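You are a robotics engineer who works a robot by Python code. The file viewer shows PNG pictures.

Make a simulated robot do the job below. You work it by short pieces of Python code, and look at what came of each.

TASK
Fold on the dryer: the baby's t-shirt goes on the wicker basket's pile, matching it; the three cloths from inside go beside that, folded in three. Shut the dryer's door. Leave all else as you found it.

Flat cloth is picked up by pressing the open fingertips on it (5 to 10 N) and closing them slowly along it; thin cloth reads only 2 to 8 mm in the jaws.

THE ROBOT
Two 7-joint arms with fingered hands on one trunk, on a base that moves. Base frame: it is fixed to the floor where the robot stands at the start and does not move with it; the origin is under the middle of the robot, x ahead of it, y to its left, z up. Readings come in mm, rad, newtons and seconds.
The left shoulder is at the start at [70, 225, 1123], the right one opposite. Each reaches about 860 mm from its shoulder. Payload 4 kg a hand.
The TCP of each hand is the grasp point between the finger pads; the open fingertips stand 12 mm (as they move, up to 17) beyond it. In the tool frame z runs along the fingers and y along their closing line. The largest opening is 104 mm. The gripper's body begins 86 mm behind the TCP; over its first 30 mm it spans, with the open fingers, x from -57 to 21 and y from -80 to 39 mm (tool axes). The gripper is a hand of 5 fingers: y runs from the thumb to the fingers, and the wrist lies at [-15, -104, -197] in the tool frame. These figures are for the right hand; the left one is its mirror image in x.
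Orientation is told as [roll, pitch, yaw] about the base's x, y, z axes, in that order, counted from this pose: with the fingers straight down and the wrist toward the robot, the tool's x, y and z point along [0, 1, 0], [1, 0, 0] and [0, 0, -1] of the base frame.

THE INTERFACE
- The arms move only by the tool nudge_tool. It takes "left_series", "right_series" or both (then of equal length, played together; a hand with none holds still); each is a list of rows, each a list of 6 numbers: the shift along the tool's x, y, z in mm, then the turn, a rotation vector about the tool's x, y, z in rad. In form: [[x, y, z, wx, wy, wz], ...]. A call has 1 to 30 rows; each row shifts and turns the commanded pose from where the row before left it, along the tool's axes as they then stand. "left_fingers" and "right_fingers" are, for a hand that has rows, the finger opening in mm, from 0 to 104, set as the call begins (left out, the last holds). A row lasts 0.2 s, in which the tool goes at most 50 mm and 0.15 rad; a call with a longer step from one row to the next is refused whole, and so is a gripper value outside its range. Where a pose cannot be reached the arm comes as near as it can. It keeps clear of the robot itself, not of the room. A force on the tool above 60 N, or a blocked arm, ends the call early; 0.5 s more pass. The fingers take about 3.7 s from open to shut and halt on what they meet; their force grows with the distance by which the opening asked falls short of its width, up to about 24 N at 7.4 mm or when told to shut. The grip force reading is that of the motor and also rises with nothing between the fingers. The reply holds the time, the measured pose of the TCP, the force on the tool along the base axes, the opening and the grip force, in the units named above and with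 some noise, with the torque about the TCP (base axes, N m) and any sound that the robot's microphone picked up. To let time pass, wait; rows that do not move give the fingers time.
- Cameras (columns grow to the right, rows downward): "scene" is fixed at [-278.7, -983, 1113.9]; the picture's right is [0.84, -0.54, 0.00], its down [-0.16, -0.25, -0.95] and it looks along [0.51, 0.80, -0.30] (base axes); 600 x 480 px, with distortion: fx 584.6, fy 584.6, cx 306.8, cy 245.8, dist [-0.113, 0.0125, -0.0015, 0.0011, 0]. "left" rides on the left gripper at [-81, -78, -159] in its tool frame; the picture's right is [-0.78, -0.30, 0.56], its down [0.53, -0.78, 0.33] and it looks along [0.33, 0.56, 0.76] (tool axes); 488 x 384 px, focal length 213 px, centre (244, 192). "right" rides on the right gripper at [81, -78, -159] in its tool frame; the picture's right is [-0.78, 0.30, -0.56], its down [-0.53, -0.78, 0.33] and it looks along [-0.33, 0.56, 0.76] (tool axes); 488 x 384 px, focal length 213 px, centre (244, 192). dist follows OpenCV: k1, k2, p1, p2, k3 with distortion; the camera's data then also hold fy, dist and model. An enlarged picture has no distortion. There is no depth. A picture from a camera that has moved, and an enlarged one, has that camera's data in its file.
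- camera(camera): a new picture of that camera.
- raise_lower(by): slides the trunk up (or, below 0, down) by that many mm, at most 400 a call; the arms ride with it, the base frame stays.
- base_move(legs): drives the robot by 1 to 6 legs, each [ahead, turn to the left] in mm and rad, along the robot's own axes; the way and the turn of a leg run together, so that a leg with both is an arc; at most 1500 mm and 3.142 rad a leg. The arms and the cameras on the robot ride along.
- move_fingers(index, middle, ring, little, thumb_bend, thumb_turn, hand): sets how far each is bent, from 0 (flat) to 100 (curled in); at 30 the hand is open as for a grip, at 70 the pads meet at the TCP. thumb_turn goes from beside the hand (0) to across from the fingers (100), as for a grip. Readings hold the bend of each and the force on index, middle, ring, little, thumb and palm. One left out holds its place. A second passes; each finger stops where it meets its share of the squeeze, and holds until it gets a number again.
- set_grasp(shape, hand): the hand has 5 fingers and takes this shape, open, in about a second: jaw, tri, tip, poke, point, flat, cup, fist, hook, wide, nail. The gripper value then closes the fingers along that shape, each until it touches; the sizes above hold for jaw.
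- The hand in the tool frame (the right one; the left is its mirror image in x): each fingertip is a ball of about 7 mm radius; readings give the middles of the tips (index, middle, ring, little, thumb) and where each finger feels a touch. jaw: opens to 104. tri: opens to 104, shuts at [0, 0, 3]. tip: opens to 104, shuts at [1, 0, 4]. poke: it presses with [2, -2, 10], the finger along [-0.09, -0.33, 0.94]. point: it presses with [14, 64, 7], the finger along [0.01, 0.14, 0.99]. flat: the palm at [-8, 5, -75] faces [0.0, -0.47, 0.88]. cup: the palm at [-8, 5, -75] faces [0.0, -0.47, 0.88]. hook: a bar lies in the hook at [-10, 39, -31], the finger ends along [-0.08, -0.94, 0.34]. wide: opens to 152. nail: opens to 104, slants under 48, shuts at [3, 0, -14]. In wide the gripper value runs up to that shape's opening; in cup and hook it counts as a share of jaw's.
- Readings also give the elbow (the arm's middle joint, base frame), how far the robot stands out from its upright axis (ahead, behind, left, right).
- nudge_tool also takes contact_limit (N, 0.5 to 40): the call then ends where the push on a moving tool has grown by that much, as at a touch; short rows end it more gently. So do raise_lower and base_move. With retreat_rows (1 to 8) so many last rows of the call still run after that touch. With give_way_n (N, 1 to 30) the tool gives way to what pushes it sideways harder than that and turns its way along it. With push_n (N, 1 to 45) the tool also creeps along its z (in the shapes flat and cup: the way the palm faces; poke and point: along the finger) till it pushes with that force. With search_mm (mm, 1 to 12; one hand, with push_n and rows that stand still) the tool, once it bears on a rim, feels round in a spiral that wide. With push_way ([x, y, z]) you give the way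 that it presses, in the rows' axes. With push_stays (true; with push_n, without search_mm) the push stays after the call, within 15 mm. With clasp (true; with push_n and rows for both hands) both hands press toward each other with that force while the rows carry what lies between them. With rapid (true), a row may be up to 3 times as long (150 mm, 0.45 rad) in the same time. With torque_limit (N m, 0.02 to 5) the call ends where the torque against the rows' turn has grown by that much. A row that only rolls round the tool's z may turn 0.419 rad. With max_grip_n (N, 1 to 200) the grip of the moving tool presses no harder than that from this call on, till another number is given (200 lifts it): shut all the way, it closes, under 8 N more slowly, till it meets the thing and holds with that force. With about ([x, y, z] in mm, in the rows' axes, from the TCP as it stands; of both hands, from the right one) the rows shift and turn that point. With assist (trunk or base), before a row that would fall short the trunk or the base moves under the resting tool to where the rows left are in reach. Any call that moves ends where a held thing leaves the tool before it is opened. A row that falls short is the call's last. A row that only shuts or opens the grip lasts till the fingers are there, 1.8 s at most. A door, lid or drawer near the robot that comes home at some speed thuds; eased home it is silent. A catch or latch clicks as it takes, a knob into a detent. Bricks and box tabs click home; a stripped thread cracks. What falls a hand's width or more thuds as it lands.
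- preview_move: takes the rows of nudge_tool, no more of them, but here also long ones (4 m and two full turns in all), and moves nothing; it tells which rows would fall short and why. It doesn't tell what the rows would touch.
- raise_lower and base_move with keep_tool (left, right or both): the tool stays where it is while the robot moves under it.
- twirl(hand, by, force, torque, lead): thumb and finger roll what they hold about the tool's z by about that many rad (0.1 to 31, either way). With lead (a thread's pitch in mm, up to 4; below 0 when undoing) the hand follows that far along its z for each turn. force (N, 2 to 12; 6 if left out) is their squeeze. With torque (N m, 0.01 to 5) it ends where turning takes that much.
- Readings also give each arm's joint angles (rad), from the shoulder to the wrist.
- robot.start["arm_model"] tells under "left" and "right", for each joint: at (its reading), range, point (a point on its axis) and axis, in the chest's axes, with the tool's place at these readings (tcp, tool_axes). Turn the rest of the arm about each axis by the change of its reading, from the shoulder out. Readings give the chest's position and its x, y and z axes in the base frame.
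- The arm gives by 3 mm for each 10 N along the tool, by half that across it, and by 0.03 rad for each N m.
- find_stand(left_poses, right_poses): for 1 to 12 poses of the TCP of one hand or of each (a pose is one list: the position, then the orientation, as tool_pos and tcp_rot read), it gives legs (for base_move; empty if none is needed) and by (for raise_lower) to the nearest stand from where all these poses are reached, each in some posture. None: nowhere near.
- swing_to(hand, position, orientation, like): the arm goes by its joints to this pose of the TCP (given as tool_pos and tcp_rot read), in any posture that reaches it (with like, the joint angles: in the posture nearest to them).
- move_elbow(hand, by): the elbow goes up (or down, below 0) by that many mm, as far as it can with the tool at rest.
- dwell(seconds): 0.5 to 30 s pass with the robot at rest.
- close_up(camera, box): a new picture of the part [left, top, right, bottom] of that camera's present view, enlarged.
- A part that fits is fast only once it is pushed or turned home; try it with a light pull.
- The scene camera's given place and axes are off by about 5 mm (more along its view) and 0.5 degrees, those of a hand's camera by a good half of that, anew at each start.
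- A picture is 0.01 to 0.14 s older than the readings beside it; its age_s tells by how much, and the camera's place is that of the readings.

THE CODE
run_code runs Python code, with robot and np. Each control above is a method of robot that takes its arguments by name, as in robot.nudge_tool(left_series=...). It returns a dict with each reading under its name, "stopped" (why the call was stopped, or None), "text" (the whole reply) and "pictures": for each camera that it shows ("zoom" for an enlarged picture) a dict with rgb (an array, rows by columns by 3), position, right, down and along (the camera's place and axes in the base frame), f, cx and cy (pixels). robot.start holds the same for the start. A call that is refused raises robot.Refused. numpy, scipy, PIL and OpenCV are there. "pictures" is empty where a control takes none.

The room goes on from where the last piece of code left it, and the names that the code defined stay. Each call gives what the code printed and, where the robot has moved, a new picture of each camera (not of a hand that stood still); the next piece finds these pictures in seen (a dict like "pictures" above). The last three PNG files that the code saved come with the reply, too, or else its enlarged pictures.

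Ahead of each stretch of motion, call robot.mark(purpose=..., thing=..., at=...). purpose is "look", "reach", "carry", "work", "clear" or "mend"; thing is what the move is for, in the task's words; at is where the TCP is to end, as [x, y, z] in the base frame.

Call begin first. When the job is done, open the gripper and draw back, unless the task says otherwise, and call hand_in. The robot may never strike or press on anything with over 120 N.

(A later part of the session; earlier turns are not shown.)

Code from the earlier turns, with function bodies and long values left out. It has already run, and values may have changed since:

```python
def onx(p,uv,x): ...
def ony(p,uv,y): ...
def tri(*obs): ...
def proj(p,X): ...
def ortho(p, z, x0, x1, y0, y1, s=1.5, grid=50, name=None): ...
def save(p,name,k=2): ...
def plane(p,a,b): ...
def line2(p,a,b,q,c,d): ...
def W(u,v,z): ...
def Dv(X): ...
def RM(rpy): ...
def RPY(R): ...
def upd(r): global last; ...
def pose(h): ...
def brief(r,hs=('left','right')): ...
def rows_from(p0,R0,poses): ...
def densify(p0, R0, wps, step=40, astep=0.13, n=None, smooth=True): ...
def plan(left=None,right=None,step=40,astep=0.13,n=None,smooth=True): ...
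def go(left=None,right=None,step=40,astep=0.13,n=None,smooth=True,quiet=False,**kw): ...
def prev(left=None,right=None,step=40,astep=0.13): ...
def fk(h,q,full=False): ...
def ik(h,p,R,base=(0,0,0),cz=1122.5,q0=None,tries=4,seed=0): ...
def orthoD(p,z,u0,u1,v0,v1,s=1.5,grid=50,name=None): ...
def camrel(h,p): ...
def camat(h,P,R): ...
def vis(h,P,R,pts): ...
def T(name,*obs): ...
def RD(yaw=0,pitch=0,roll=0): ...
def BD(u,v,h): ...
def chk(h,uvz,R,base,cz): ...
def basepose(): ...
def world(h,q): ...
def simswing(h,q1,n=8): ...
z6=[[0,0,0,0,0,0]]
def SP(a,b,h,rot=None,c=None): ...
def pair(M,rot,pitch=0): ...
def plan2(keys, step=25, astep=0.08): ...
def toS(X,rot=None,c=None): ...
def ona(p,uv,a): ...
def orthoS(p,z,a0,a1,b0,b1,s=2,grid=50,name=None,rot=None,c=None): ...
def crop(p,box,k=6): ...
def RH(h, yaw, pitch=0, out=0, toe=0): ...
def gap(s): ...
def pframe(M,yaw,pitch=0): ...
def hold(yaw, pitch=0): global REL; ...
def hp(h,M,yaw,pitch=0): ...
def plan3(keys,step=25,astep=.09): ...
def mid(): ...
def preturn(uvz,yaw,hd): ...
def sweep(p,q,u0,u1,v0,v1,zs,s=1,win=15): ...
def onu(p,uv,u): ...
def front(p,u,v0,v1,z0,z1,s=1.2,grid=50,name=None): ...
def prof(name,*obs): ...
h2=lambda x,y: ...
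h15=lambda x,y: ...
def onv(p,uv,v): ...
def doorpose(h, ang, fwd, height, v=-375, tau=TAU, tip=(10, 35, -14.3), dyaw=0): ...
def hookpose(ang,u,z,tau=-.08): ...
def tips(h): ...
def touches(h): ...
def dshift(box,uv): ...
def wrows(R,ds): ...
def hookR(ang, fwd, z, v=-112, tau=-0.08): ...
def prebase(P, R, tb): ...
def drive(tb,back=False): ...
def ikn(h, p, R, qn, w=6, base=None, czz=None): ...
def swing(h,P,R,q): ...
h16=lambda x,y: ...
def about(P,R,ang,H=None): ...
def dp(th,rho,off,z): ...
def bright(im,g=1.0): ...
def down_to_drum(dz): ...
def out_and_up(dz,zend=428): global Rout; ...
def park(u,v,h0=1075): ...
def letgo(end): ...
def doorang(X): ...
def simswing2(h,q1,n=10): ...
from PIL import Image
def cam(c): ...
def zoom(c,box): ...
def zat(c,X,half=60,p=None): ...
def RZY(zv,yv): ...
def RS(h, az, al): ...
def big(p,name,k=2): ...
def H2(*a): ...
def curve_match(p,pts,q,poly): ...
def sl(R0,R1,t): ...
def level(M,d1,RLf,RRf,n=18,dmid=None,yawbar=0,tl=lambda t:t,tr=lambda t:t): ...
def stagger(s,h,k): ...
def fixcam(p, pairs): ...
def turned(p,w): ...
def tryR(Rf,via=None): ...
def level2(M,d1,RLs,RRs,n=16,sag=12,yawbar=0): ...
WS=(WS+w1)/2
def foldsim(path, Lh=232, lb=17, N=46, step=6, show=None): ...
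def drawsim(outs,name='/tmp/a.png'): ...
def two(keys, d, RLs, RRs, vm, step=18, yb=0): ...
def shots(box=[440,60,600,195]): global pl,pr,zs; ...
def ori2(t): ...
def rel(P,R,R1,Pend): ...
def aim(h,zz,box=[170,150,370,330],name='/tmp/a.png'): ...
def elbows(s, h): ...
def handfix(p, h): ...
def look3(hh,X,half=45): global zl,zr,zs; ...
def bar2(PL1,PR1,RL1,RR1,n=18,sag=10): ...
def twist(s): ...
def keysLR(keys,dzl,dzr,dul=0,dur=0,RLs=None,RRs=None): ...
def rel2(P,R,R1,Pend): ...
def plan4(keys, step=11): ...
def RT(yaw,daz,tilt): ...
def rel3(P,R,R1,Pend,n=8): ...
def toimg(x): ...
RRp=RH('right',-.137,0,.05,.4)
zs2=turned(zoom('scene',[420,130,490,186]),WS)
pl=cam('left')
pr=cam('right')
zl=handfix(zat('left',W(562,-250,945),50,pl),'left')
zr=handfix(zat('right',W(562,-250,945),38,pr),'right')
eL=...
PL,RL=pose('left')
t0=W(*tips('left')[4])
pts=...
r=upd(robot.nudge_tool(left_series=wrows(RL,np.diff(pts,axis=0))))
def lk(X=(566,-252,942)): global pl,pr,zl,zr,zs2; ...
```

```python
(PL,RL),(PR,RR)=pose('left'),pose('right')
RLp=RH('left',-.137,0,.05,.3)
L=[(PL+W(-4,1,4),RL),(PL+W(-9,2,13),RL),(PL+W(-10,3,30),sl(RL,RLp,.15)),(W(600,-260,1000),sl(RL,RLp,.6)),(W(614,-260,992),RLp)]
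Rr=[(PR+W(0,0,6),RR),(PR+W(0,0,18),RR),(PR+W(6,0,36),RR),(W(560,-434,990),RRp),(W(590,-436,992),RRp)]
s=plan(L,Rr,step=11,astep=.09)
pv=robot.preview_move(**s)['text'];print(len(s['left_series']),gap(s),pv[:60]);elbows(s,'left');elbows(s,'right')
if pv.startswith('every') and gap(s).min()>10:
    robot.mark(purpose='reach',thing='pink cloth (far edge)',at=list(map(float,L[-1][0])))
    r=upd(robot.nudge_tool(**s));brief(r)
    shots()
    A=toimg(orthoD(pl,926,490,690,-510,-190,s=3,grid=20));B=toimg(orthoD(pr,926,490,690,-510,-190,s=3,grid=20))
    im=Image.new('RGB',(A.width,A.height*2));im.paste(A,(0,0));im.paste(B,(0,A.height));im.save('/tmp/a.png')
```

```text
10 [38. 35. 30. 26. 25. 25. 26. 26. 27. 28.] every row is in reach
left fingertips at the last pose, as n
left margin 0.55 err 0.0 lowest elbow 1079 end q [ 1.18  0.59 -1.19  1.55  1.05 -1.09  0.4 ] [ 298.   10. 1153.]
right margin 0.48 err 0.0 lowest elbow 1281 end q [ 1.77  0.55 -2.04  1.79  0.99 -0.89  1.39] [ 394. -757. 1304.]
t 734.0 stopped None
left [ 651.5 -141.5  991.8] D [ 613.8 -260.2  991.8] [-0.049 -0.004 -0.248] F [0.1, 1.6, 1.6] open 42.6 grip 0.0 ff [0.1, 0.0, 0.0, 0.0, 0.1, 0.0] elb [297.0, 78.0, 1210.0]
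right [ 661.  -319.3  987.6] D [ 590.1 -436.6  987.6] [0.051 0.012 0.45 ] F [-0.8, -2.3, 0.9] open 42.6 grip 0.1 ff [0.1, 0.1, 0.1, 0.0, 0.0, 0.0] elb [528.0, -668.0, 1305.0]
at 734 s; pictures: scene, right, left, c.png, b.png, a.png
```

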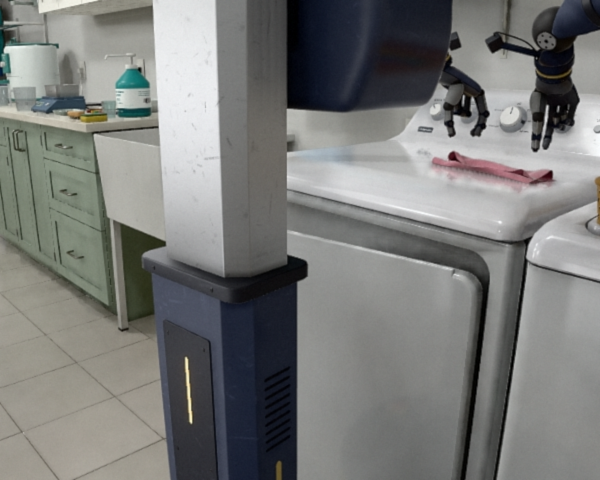

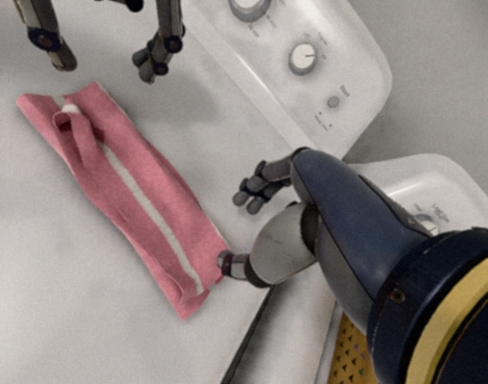

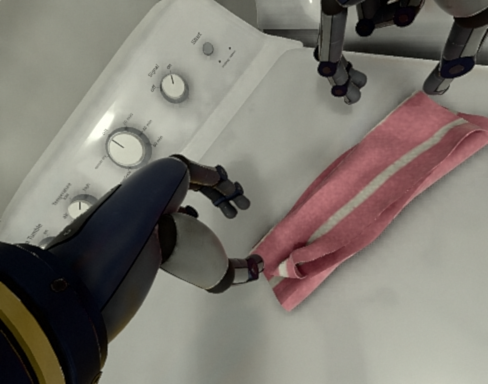

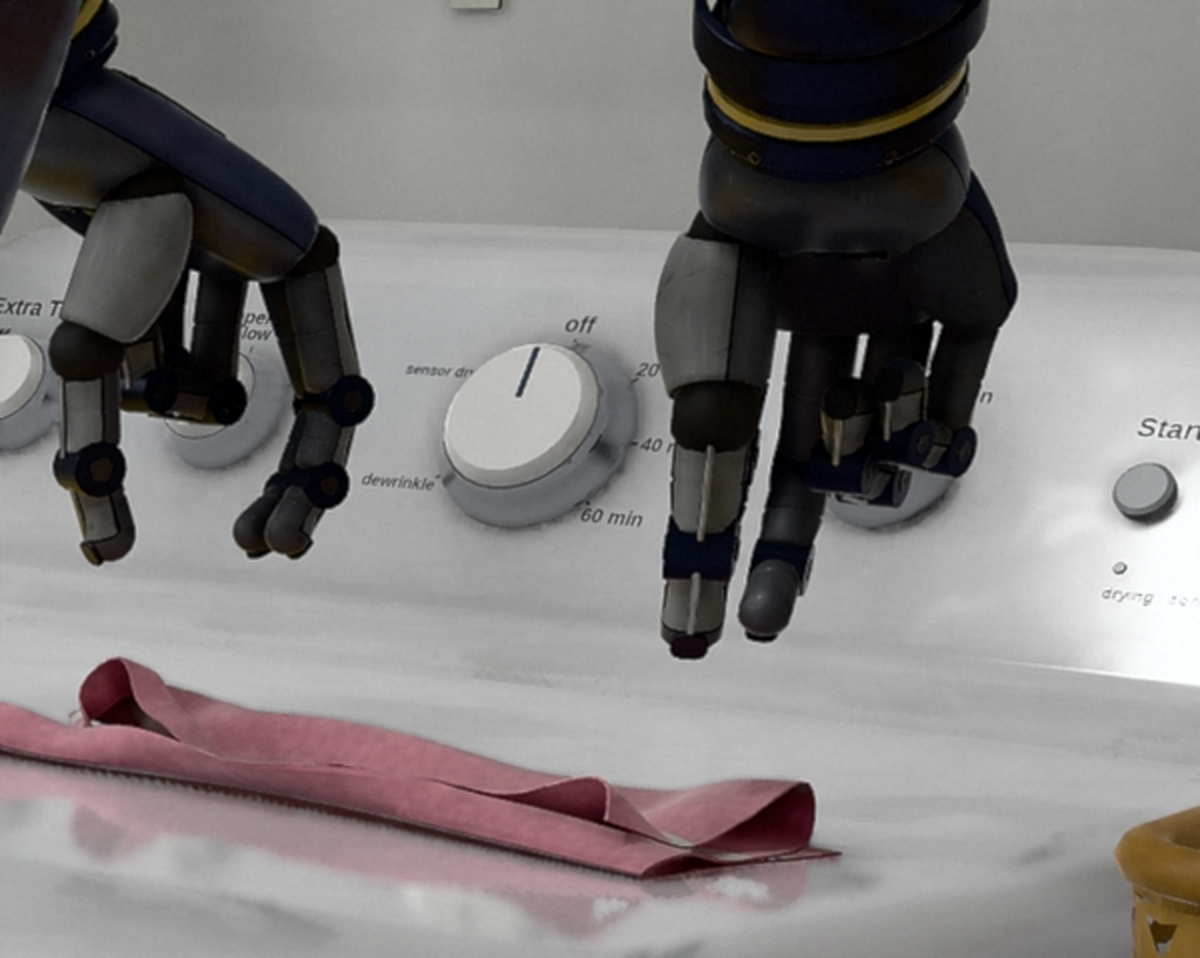

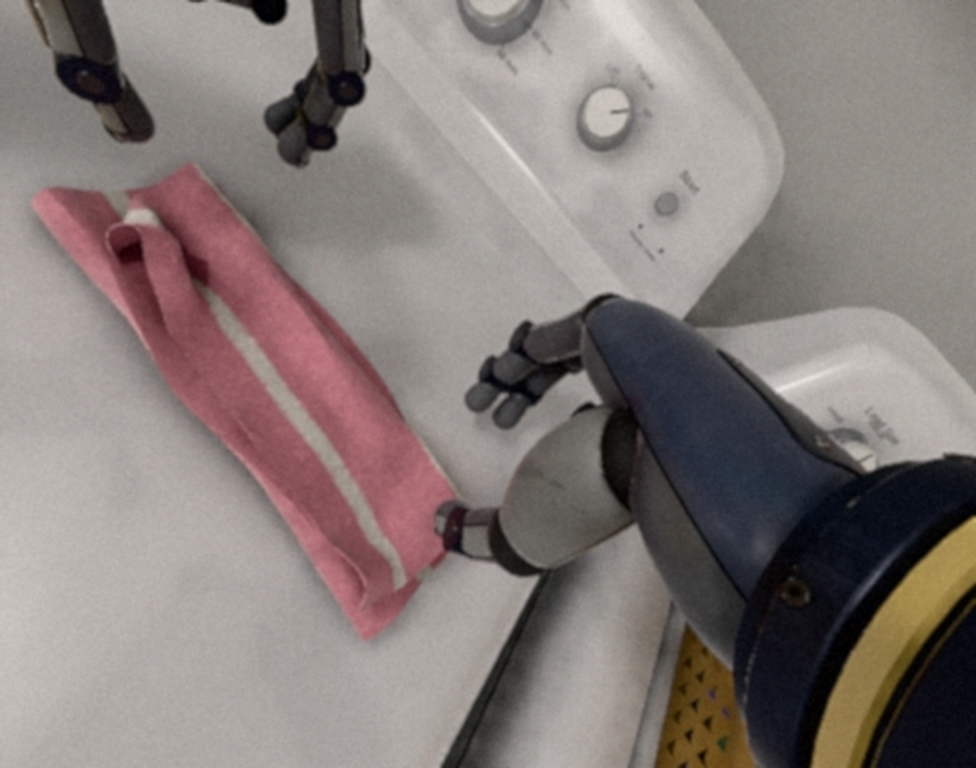

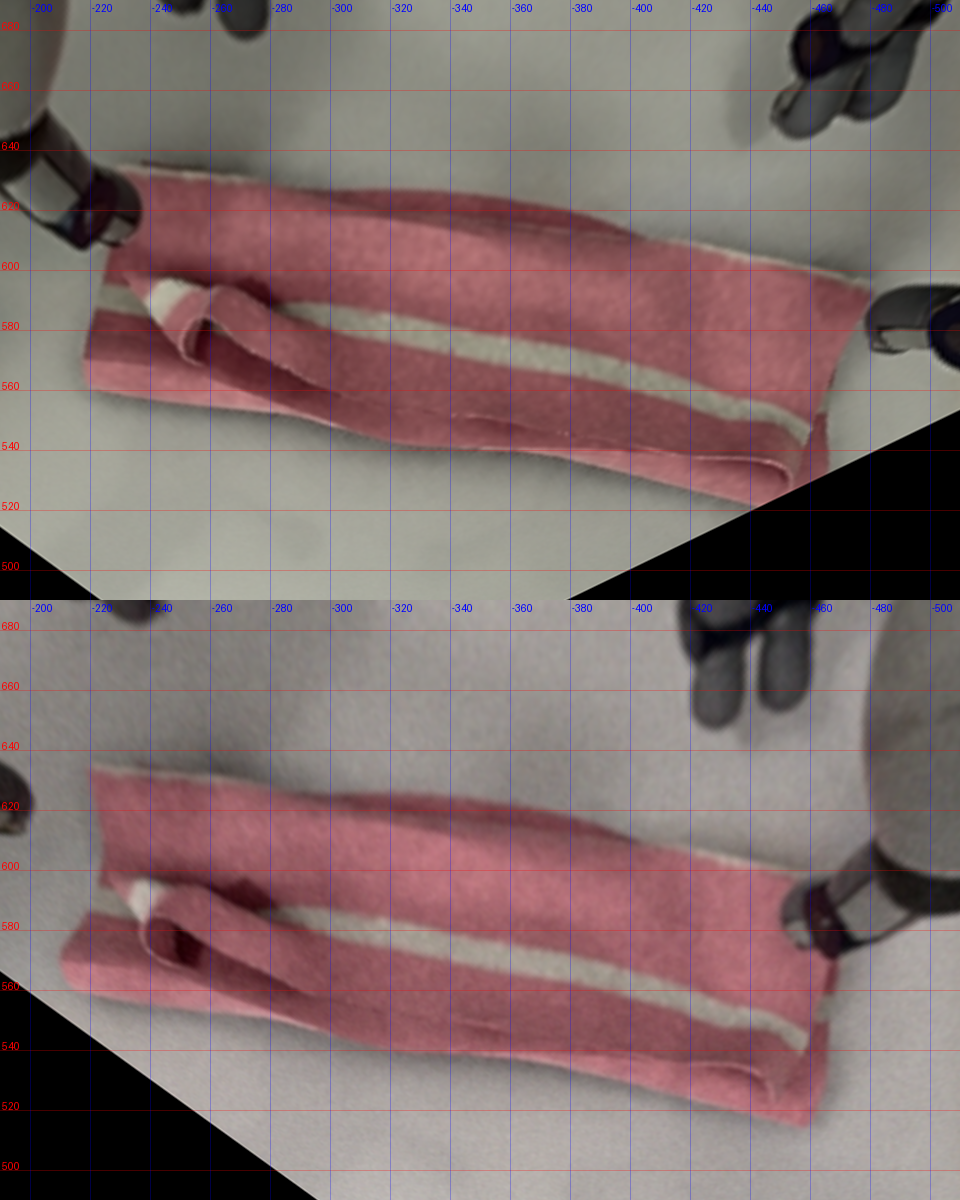

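```python
L=[(W(627,-265,975),RLp),(W(630,-267,950),RLp)];Rr=[(W(598,-434,972),RRp),(W(601,-433,950),RRp)]
s=plan(L,Rr,step=12)
pv=robot.preview_move(**s)['text'];print(len(s['left_series']),gap(s),pv[:60])
if pv.startswith('every') and gap(s).min()>10:
    robot.mark(purpose='reach',thing='pink cloth (far edge)',at=list(map(float,W(630,-267,937))))
    r=upd(robot.nudge_tool(**s));brief(r)
    rows=[[0,0,2.5,0,0,0]]*4+z6*5
    r=upd(robot.nudge_tool(left_series=rows,right_series=rows,push_n=8));brief(r)
    shots();print(tips('left')[[0,1,4]],tips('right')[[0,1,4]])
```

```text
4 [25. 23. 21. 20.] every row is in reach
left fingertips at the last pose, as n
t 735.8 stopped None
left [ 668.1 -145.   950.1] D [ 629.5 -266.7  950.1] [-0.058  0.    -0.25 ] F [0.7, 1.4, 2.1] open 42.6 grip 0.1 ff [0.1, 0.1, 0.1, 0.1, 0.0, 0.0] elb [308.0, 63.0, 1189.0]
right [ 671.5 -314.4  949.7] D [ 601.3 -433.8  949.7] [0.049 0.    0.45 ] F [0.4, -2.8, -0.7] open 42.6 grip 0.1 ff [0.0, 0.1, 0.0, 0.1, 0.0, 0.0] elb [533.0, -655.0, 1283.0]
t 738.1 stopped None
left [ 667.4 -147.   937. ] D [ 628.4 -268.5  937. ] [-0.056  0.002 -0.25 ] F [-2.0, 2.5, 7.7] open 43.5 grip 0.0 ff [0.1, 0.1, 0.0, 0.1, 0.1, 0.1] elb [309.0, 59.0, 1182.0]
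right [ 670.7 -313.2  937.8] D [ 600.8 -432.4  937.8] [0.049 0.002 0.452] F [0.8, -4.3, 6.9] open 41.9 grip 0.1 ff [0.1, 0.0, 0.0, 0.1, 0.0, 0.1] elb [534.0, -652.0, 1274.0]
[[ 649.8 -288.2  934.6]
 [ 657.8 -272.8  932.2]
 [ 600.5 -256.1  933.8]] [[ 624.  -416.6  934.4]
 [ 630.3 -433.7  933.9]
 [ 573.8 -439.9  935.1]]
at 738 s; pictures: scene, right, left, c.png, a.png, b.png
```

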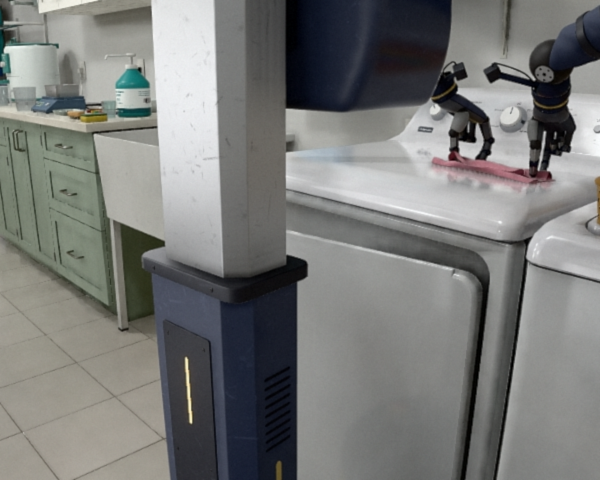

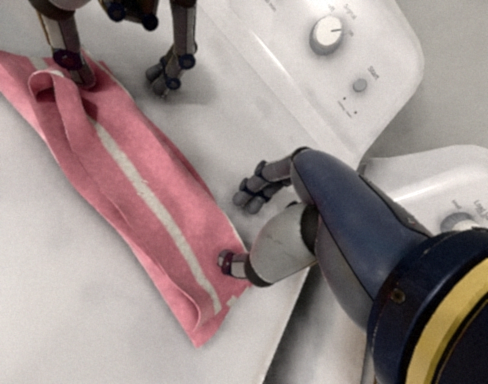

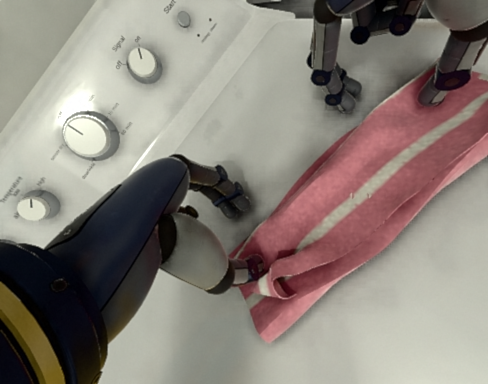

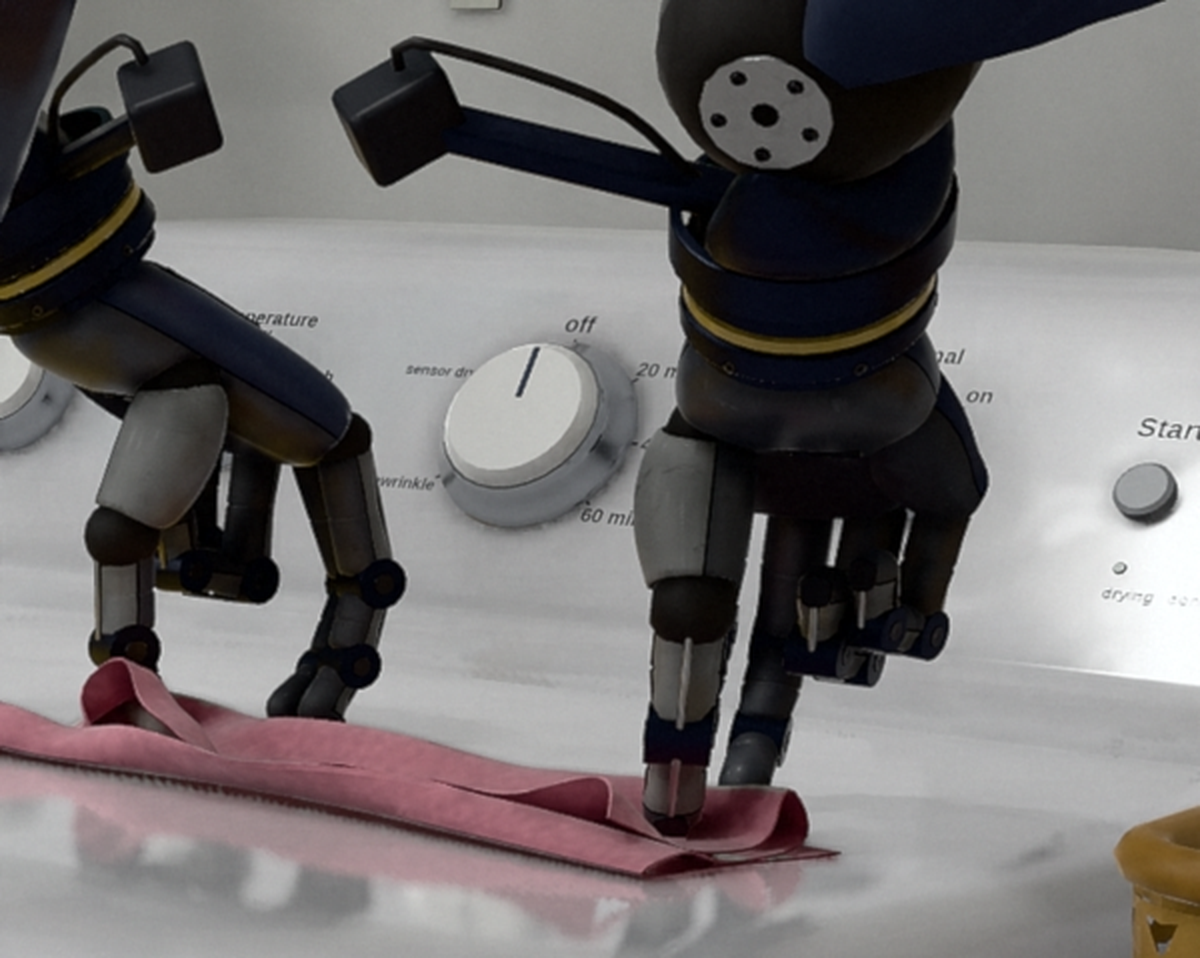

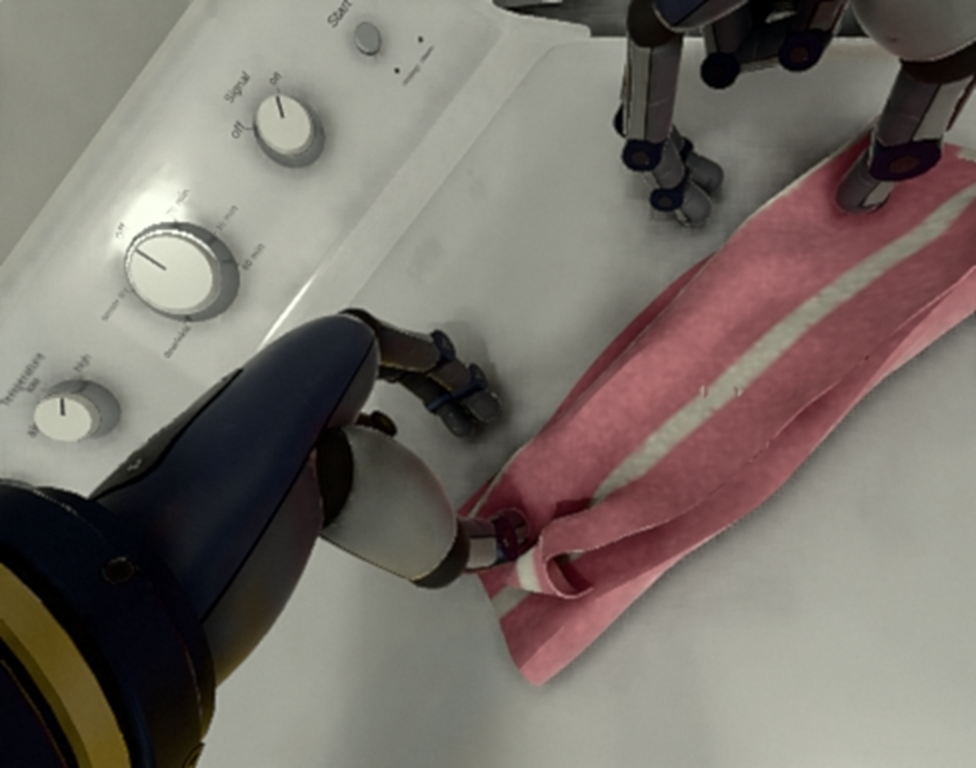

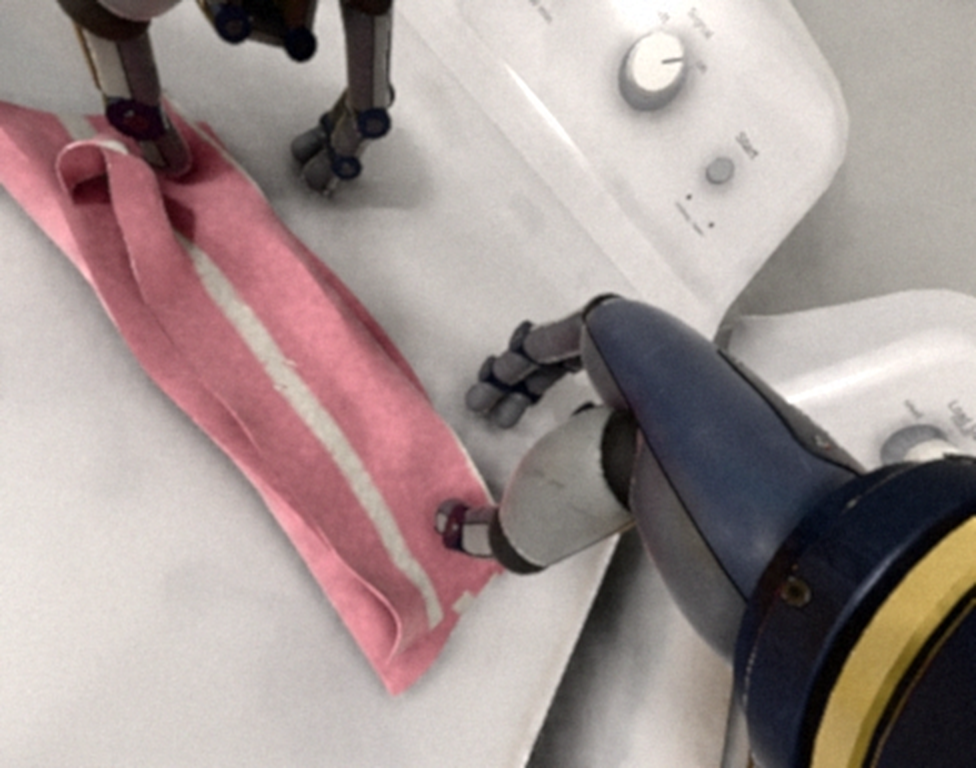

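```python
robot.mark(purpose='work',thing='pink cloth (pinch far edge)',at=list(map(float,W(620,-265,937))))
rows=[[0,-1.3,0,0,0,0]]*7+z6*3
r=upd(robot.nudge_tool(left_series=rows,right_series=rows,push_n=8,left_fingers=0,right_fingers=0,max_grip_n=14));brief(r)
M0=hold(-.137)
robot.mark(purpose='carry',thing='pink cloth',at=list(map(float,pose('right')[0]+W(0,0,45))))
s=plan3([(M0,-.137),(M0+W(-1,0,15),-.137),(M0+W(-6,0,45),-.137)],step=12)
r=upd(robot.nudge_tool(**s));brief(r)
shots()
```

```text
t 740.6 stopped None
left [ 659.4 -145.9  937.3] D [ 620.8 -265.9  937.3] [-0.056 -0.005 -0.25 ] F [1.3, 1.3, 8.4] open 0.1 grip 6.2 ff [0.1, 1.9, 0.0, 0.0, 0.1, 0.0] elb [303.0, 66.0, 1181.0]
right [ 663.2 -316.3  938.6] D [ 592.8 -434.1  938.6] [ 0.051 -0.004  0.45 ] F [-0.2, -3.9, 8.7] open 0.0 grip 13.8 ff [0.0, 0.0, 0.0, 0.1, 0.1, 0.0] elb [533.0, -658.0, 1273.0]
t 742.1 stopped None
left [ 653.6 -145.4  977.3] D [ 615.2 -264.4  977.3] [-0.058  0.    -0.248] F [-1.0, 0.8, 0.6] open 0.0 grip 14.2 ff [0.1, 0.0, 0.0, 0.0, 0.0, 0.0] elb [299.0, 74.0, 1199.0]
right [ 657.3 -318.3  979.1] D [ 586.7 -435.   979.1] [0.049 0.    0.45 ] F [-1.7, -1.8, 1.0] open 0.0 grip 13.9 ff [0.0, 0.0, 0.0, 0.1, 0.0, 0.0] elb [529.0, -667.0, 1300.0]
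at 742 s; pictures: scene, right, left, c.png, a.png, b.png
```

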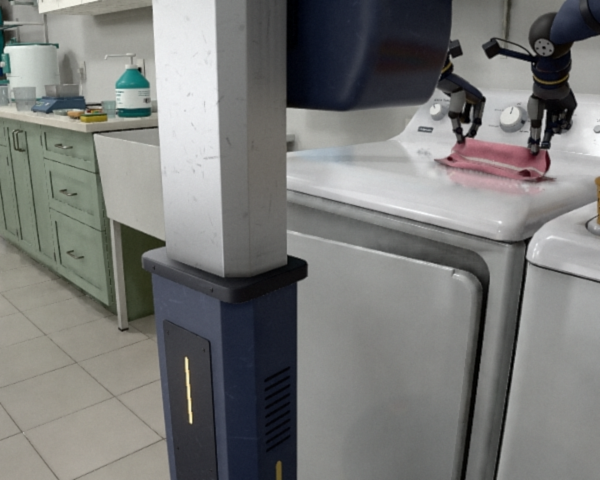

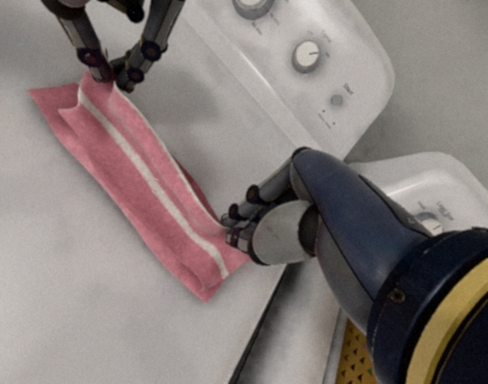

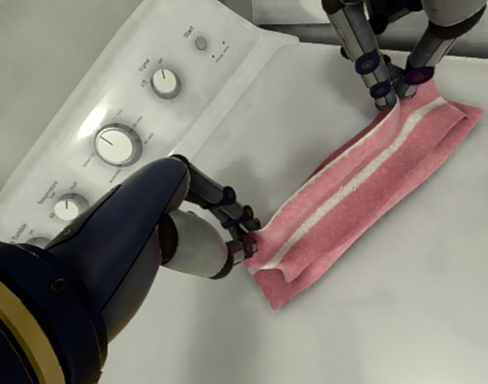

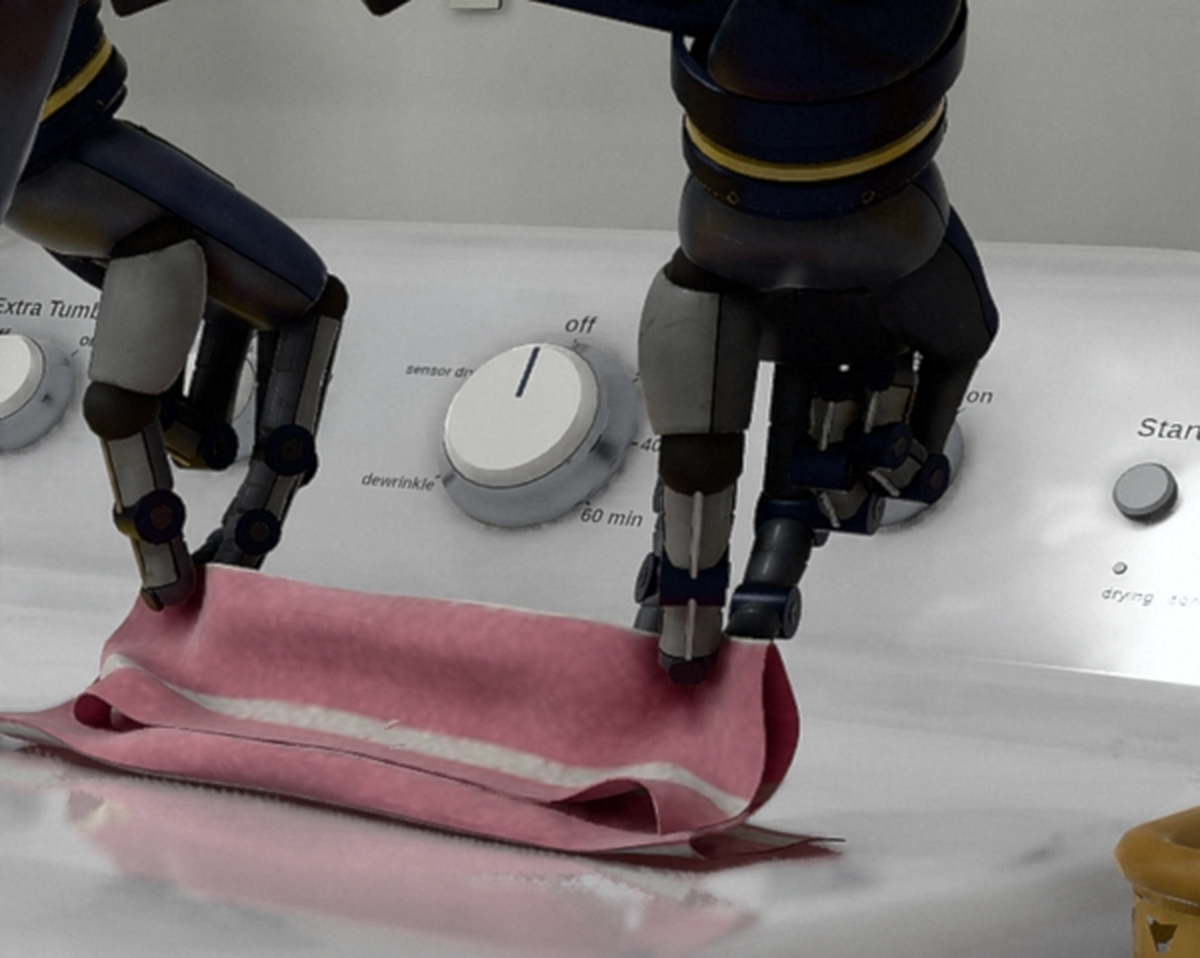

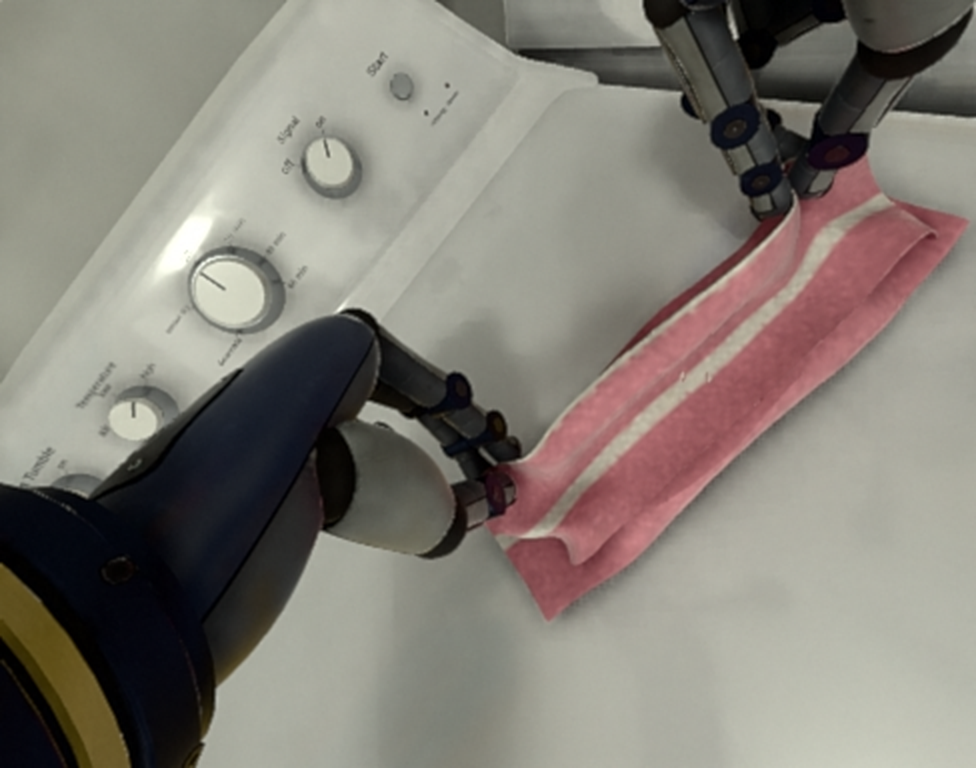

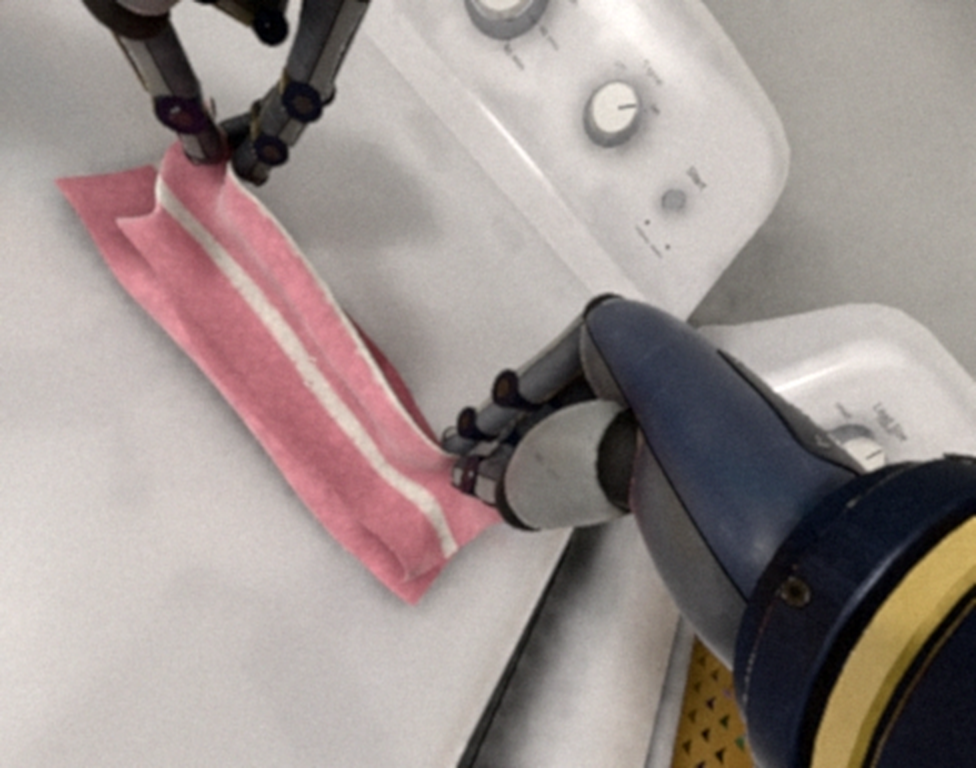

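```python
N=W(np.cos(.137),-np.sin(.137),0)   # across the strip
arc=lambda ks:[(M0+N*du+W(0,0,dz),-.137) for du,dz in ks]
s=plan3([(mid(),-.137)]+arc([(-20,64),(-40,79),(-60,86)]),step=12)
pv=robot.preview_move(**s)['text'];print(len(s['left_series']),pv[:60])
if pv.startswith('every'):
    robot.mark(purpose='mend',thing='pink cloth (tucked corner)',at=list(map(float,pose('right')[0]+N*-54+W(0,0,45))))
    r=upd(robot.nudge_tool(**s));brief(r)
    shots([415,80,565,200])
```

```text
7 every row is in reach
left fingertips at the last pose, as n
t 744.0 stopped None
left [ 598.5 -149.2 1023.6] D [ 560.3 -257.9 1023.6] [-0.051 -0.005 -0.246] F [-0.3, 1.1, 0.2] open 0.0 grip 14.6 ff [0.0, 0.0, 0.0, 0.0, 0.1, 0.0] elb [267.0, 103.0, 1222.0]
right [ 602.1 -319.2 1024.5] D [ 532.3 -425.6 1024.5] [0.049 0.    0.45 ] F [1.6, -1.2, 1.4] open 0.0 grip 14.2 ff [0.0, 0.0, 0.0, 0.0, 0.1, 0.0] elb [522.0, -680.0, 1325.0]
at 744 s; pictures: scene, right, left, c.png, a.png, b.png
```

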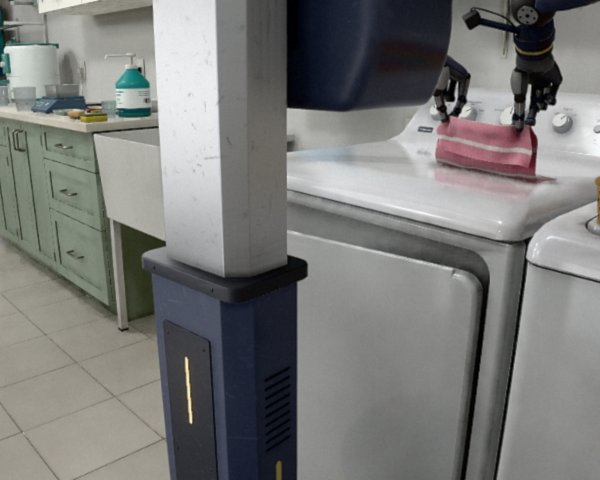

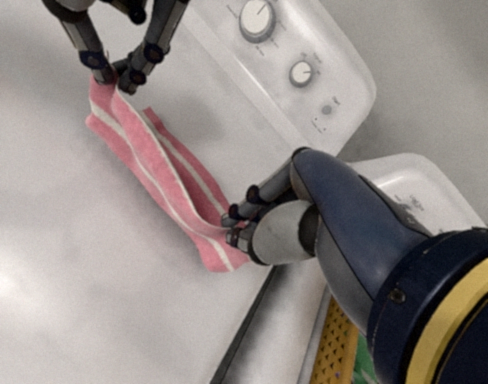

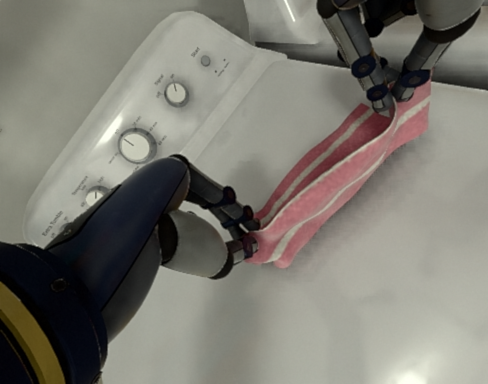

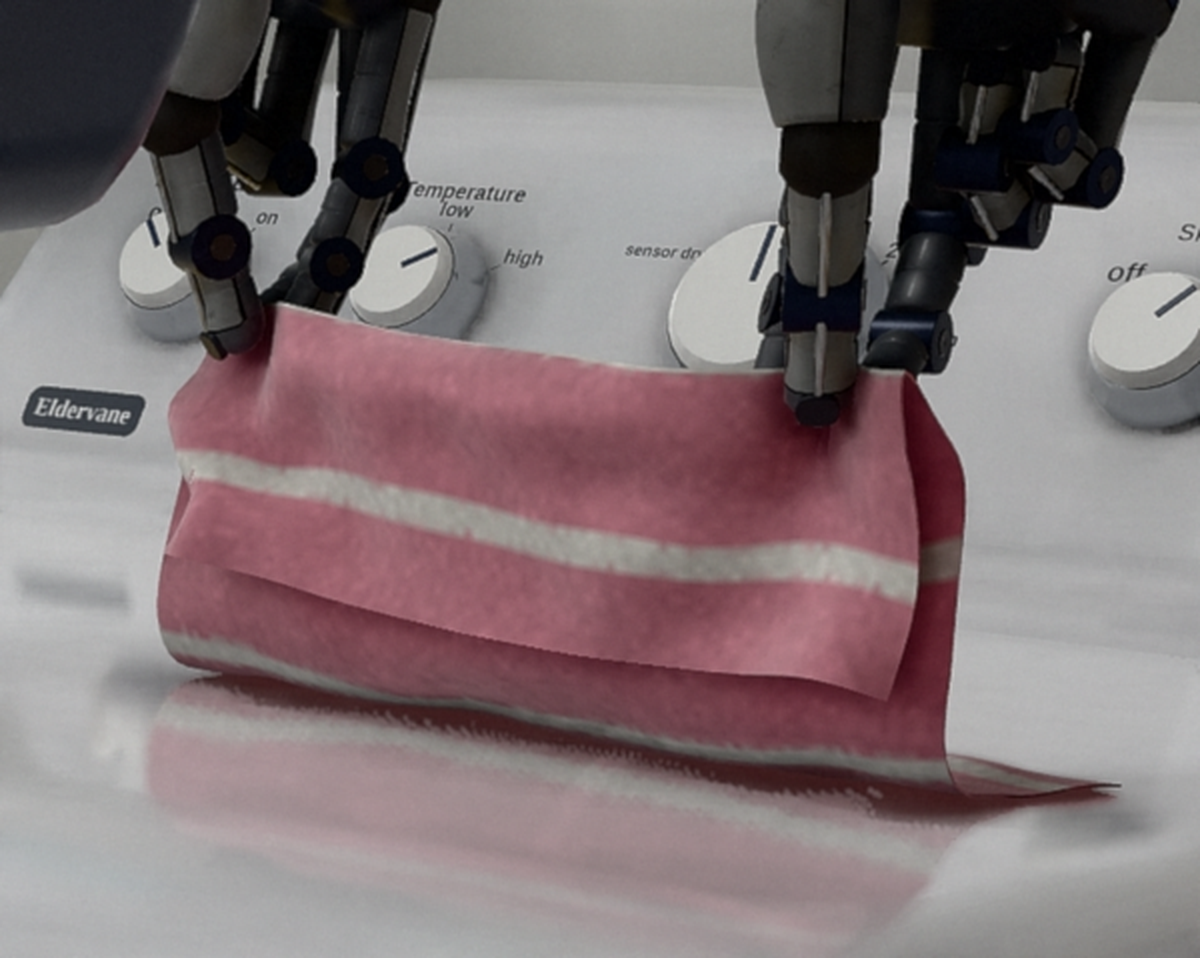

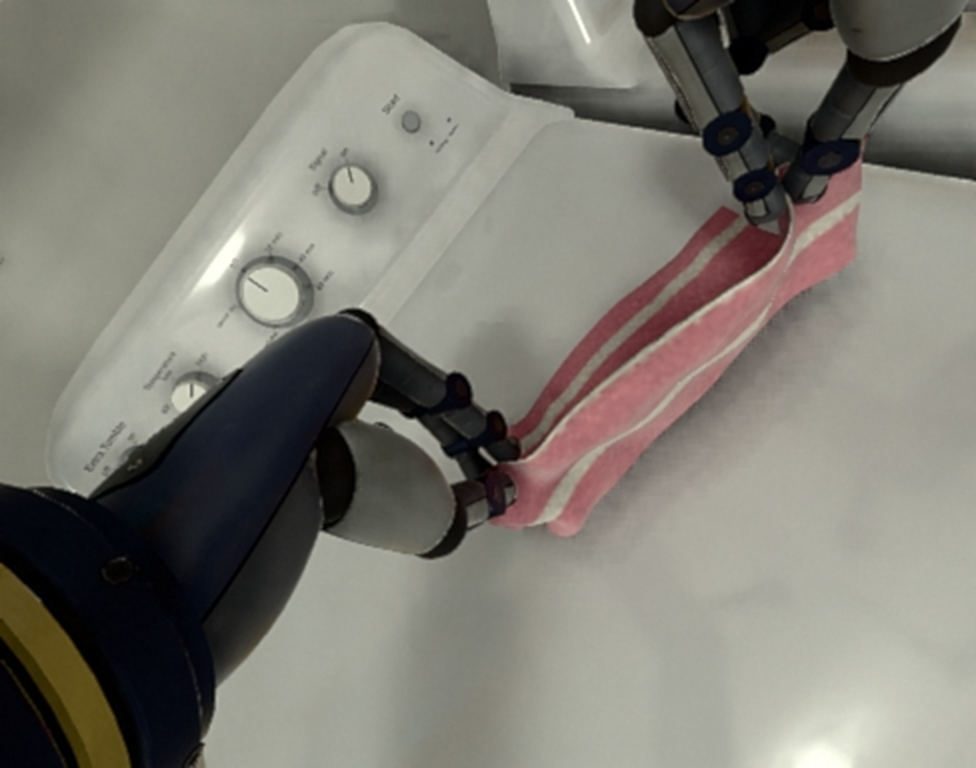

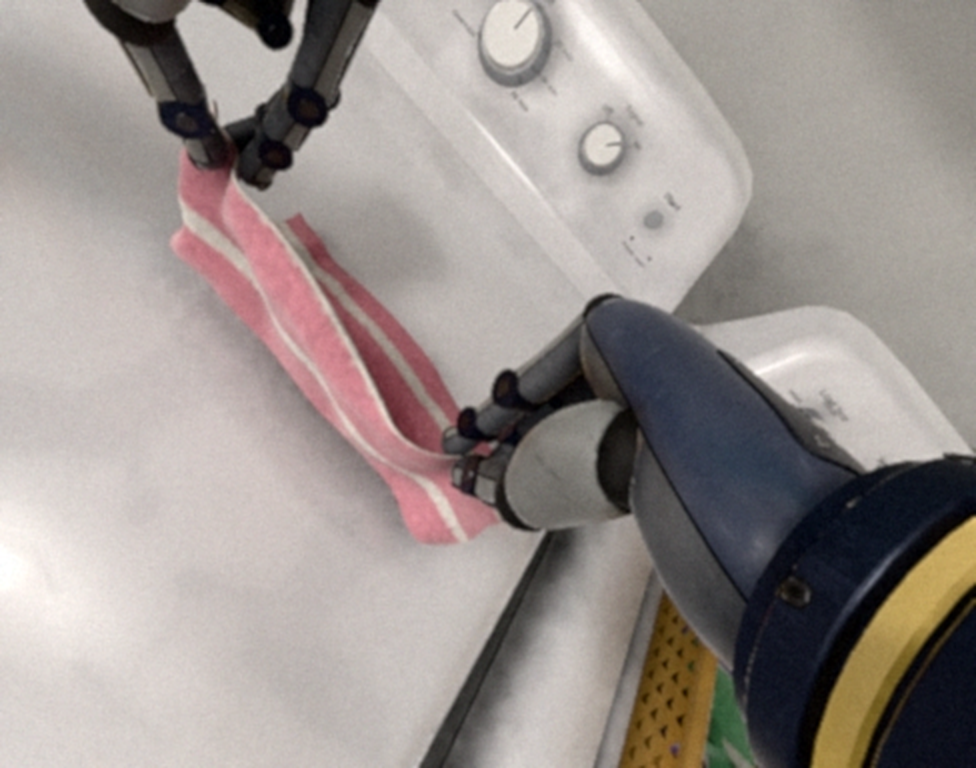

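```python
zs2=turned(zoom('scene',[420,115,480,175]),WS); big(zs2,'/tmp/c.png',2)
zl=handfix(zat('left',W(550,-235,960),35,pl),'left'); big(zl,'/tmp/a.png',2)
zr=handfix(zat('right',W(550,-235,960),32,pr),'right'); big(zr,'/tmp/b.png',2)
```

```text
at 744 s; pictures: c.png, a.png, b.png
```

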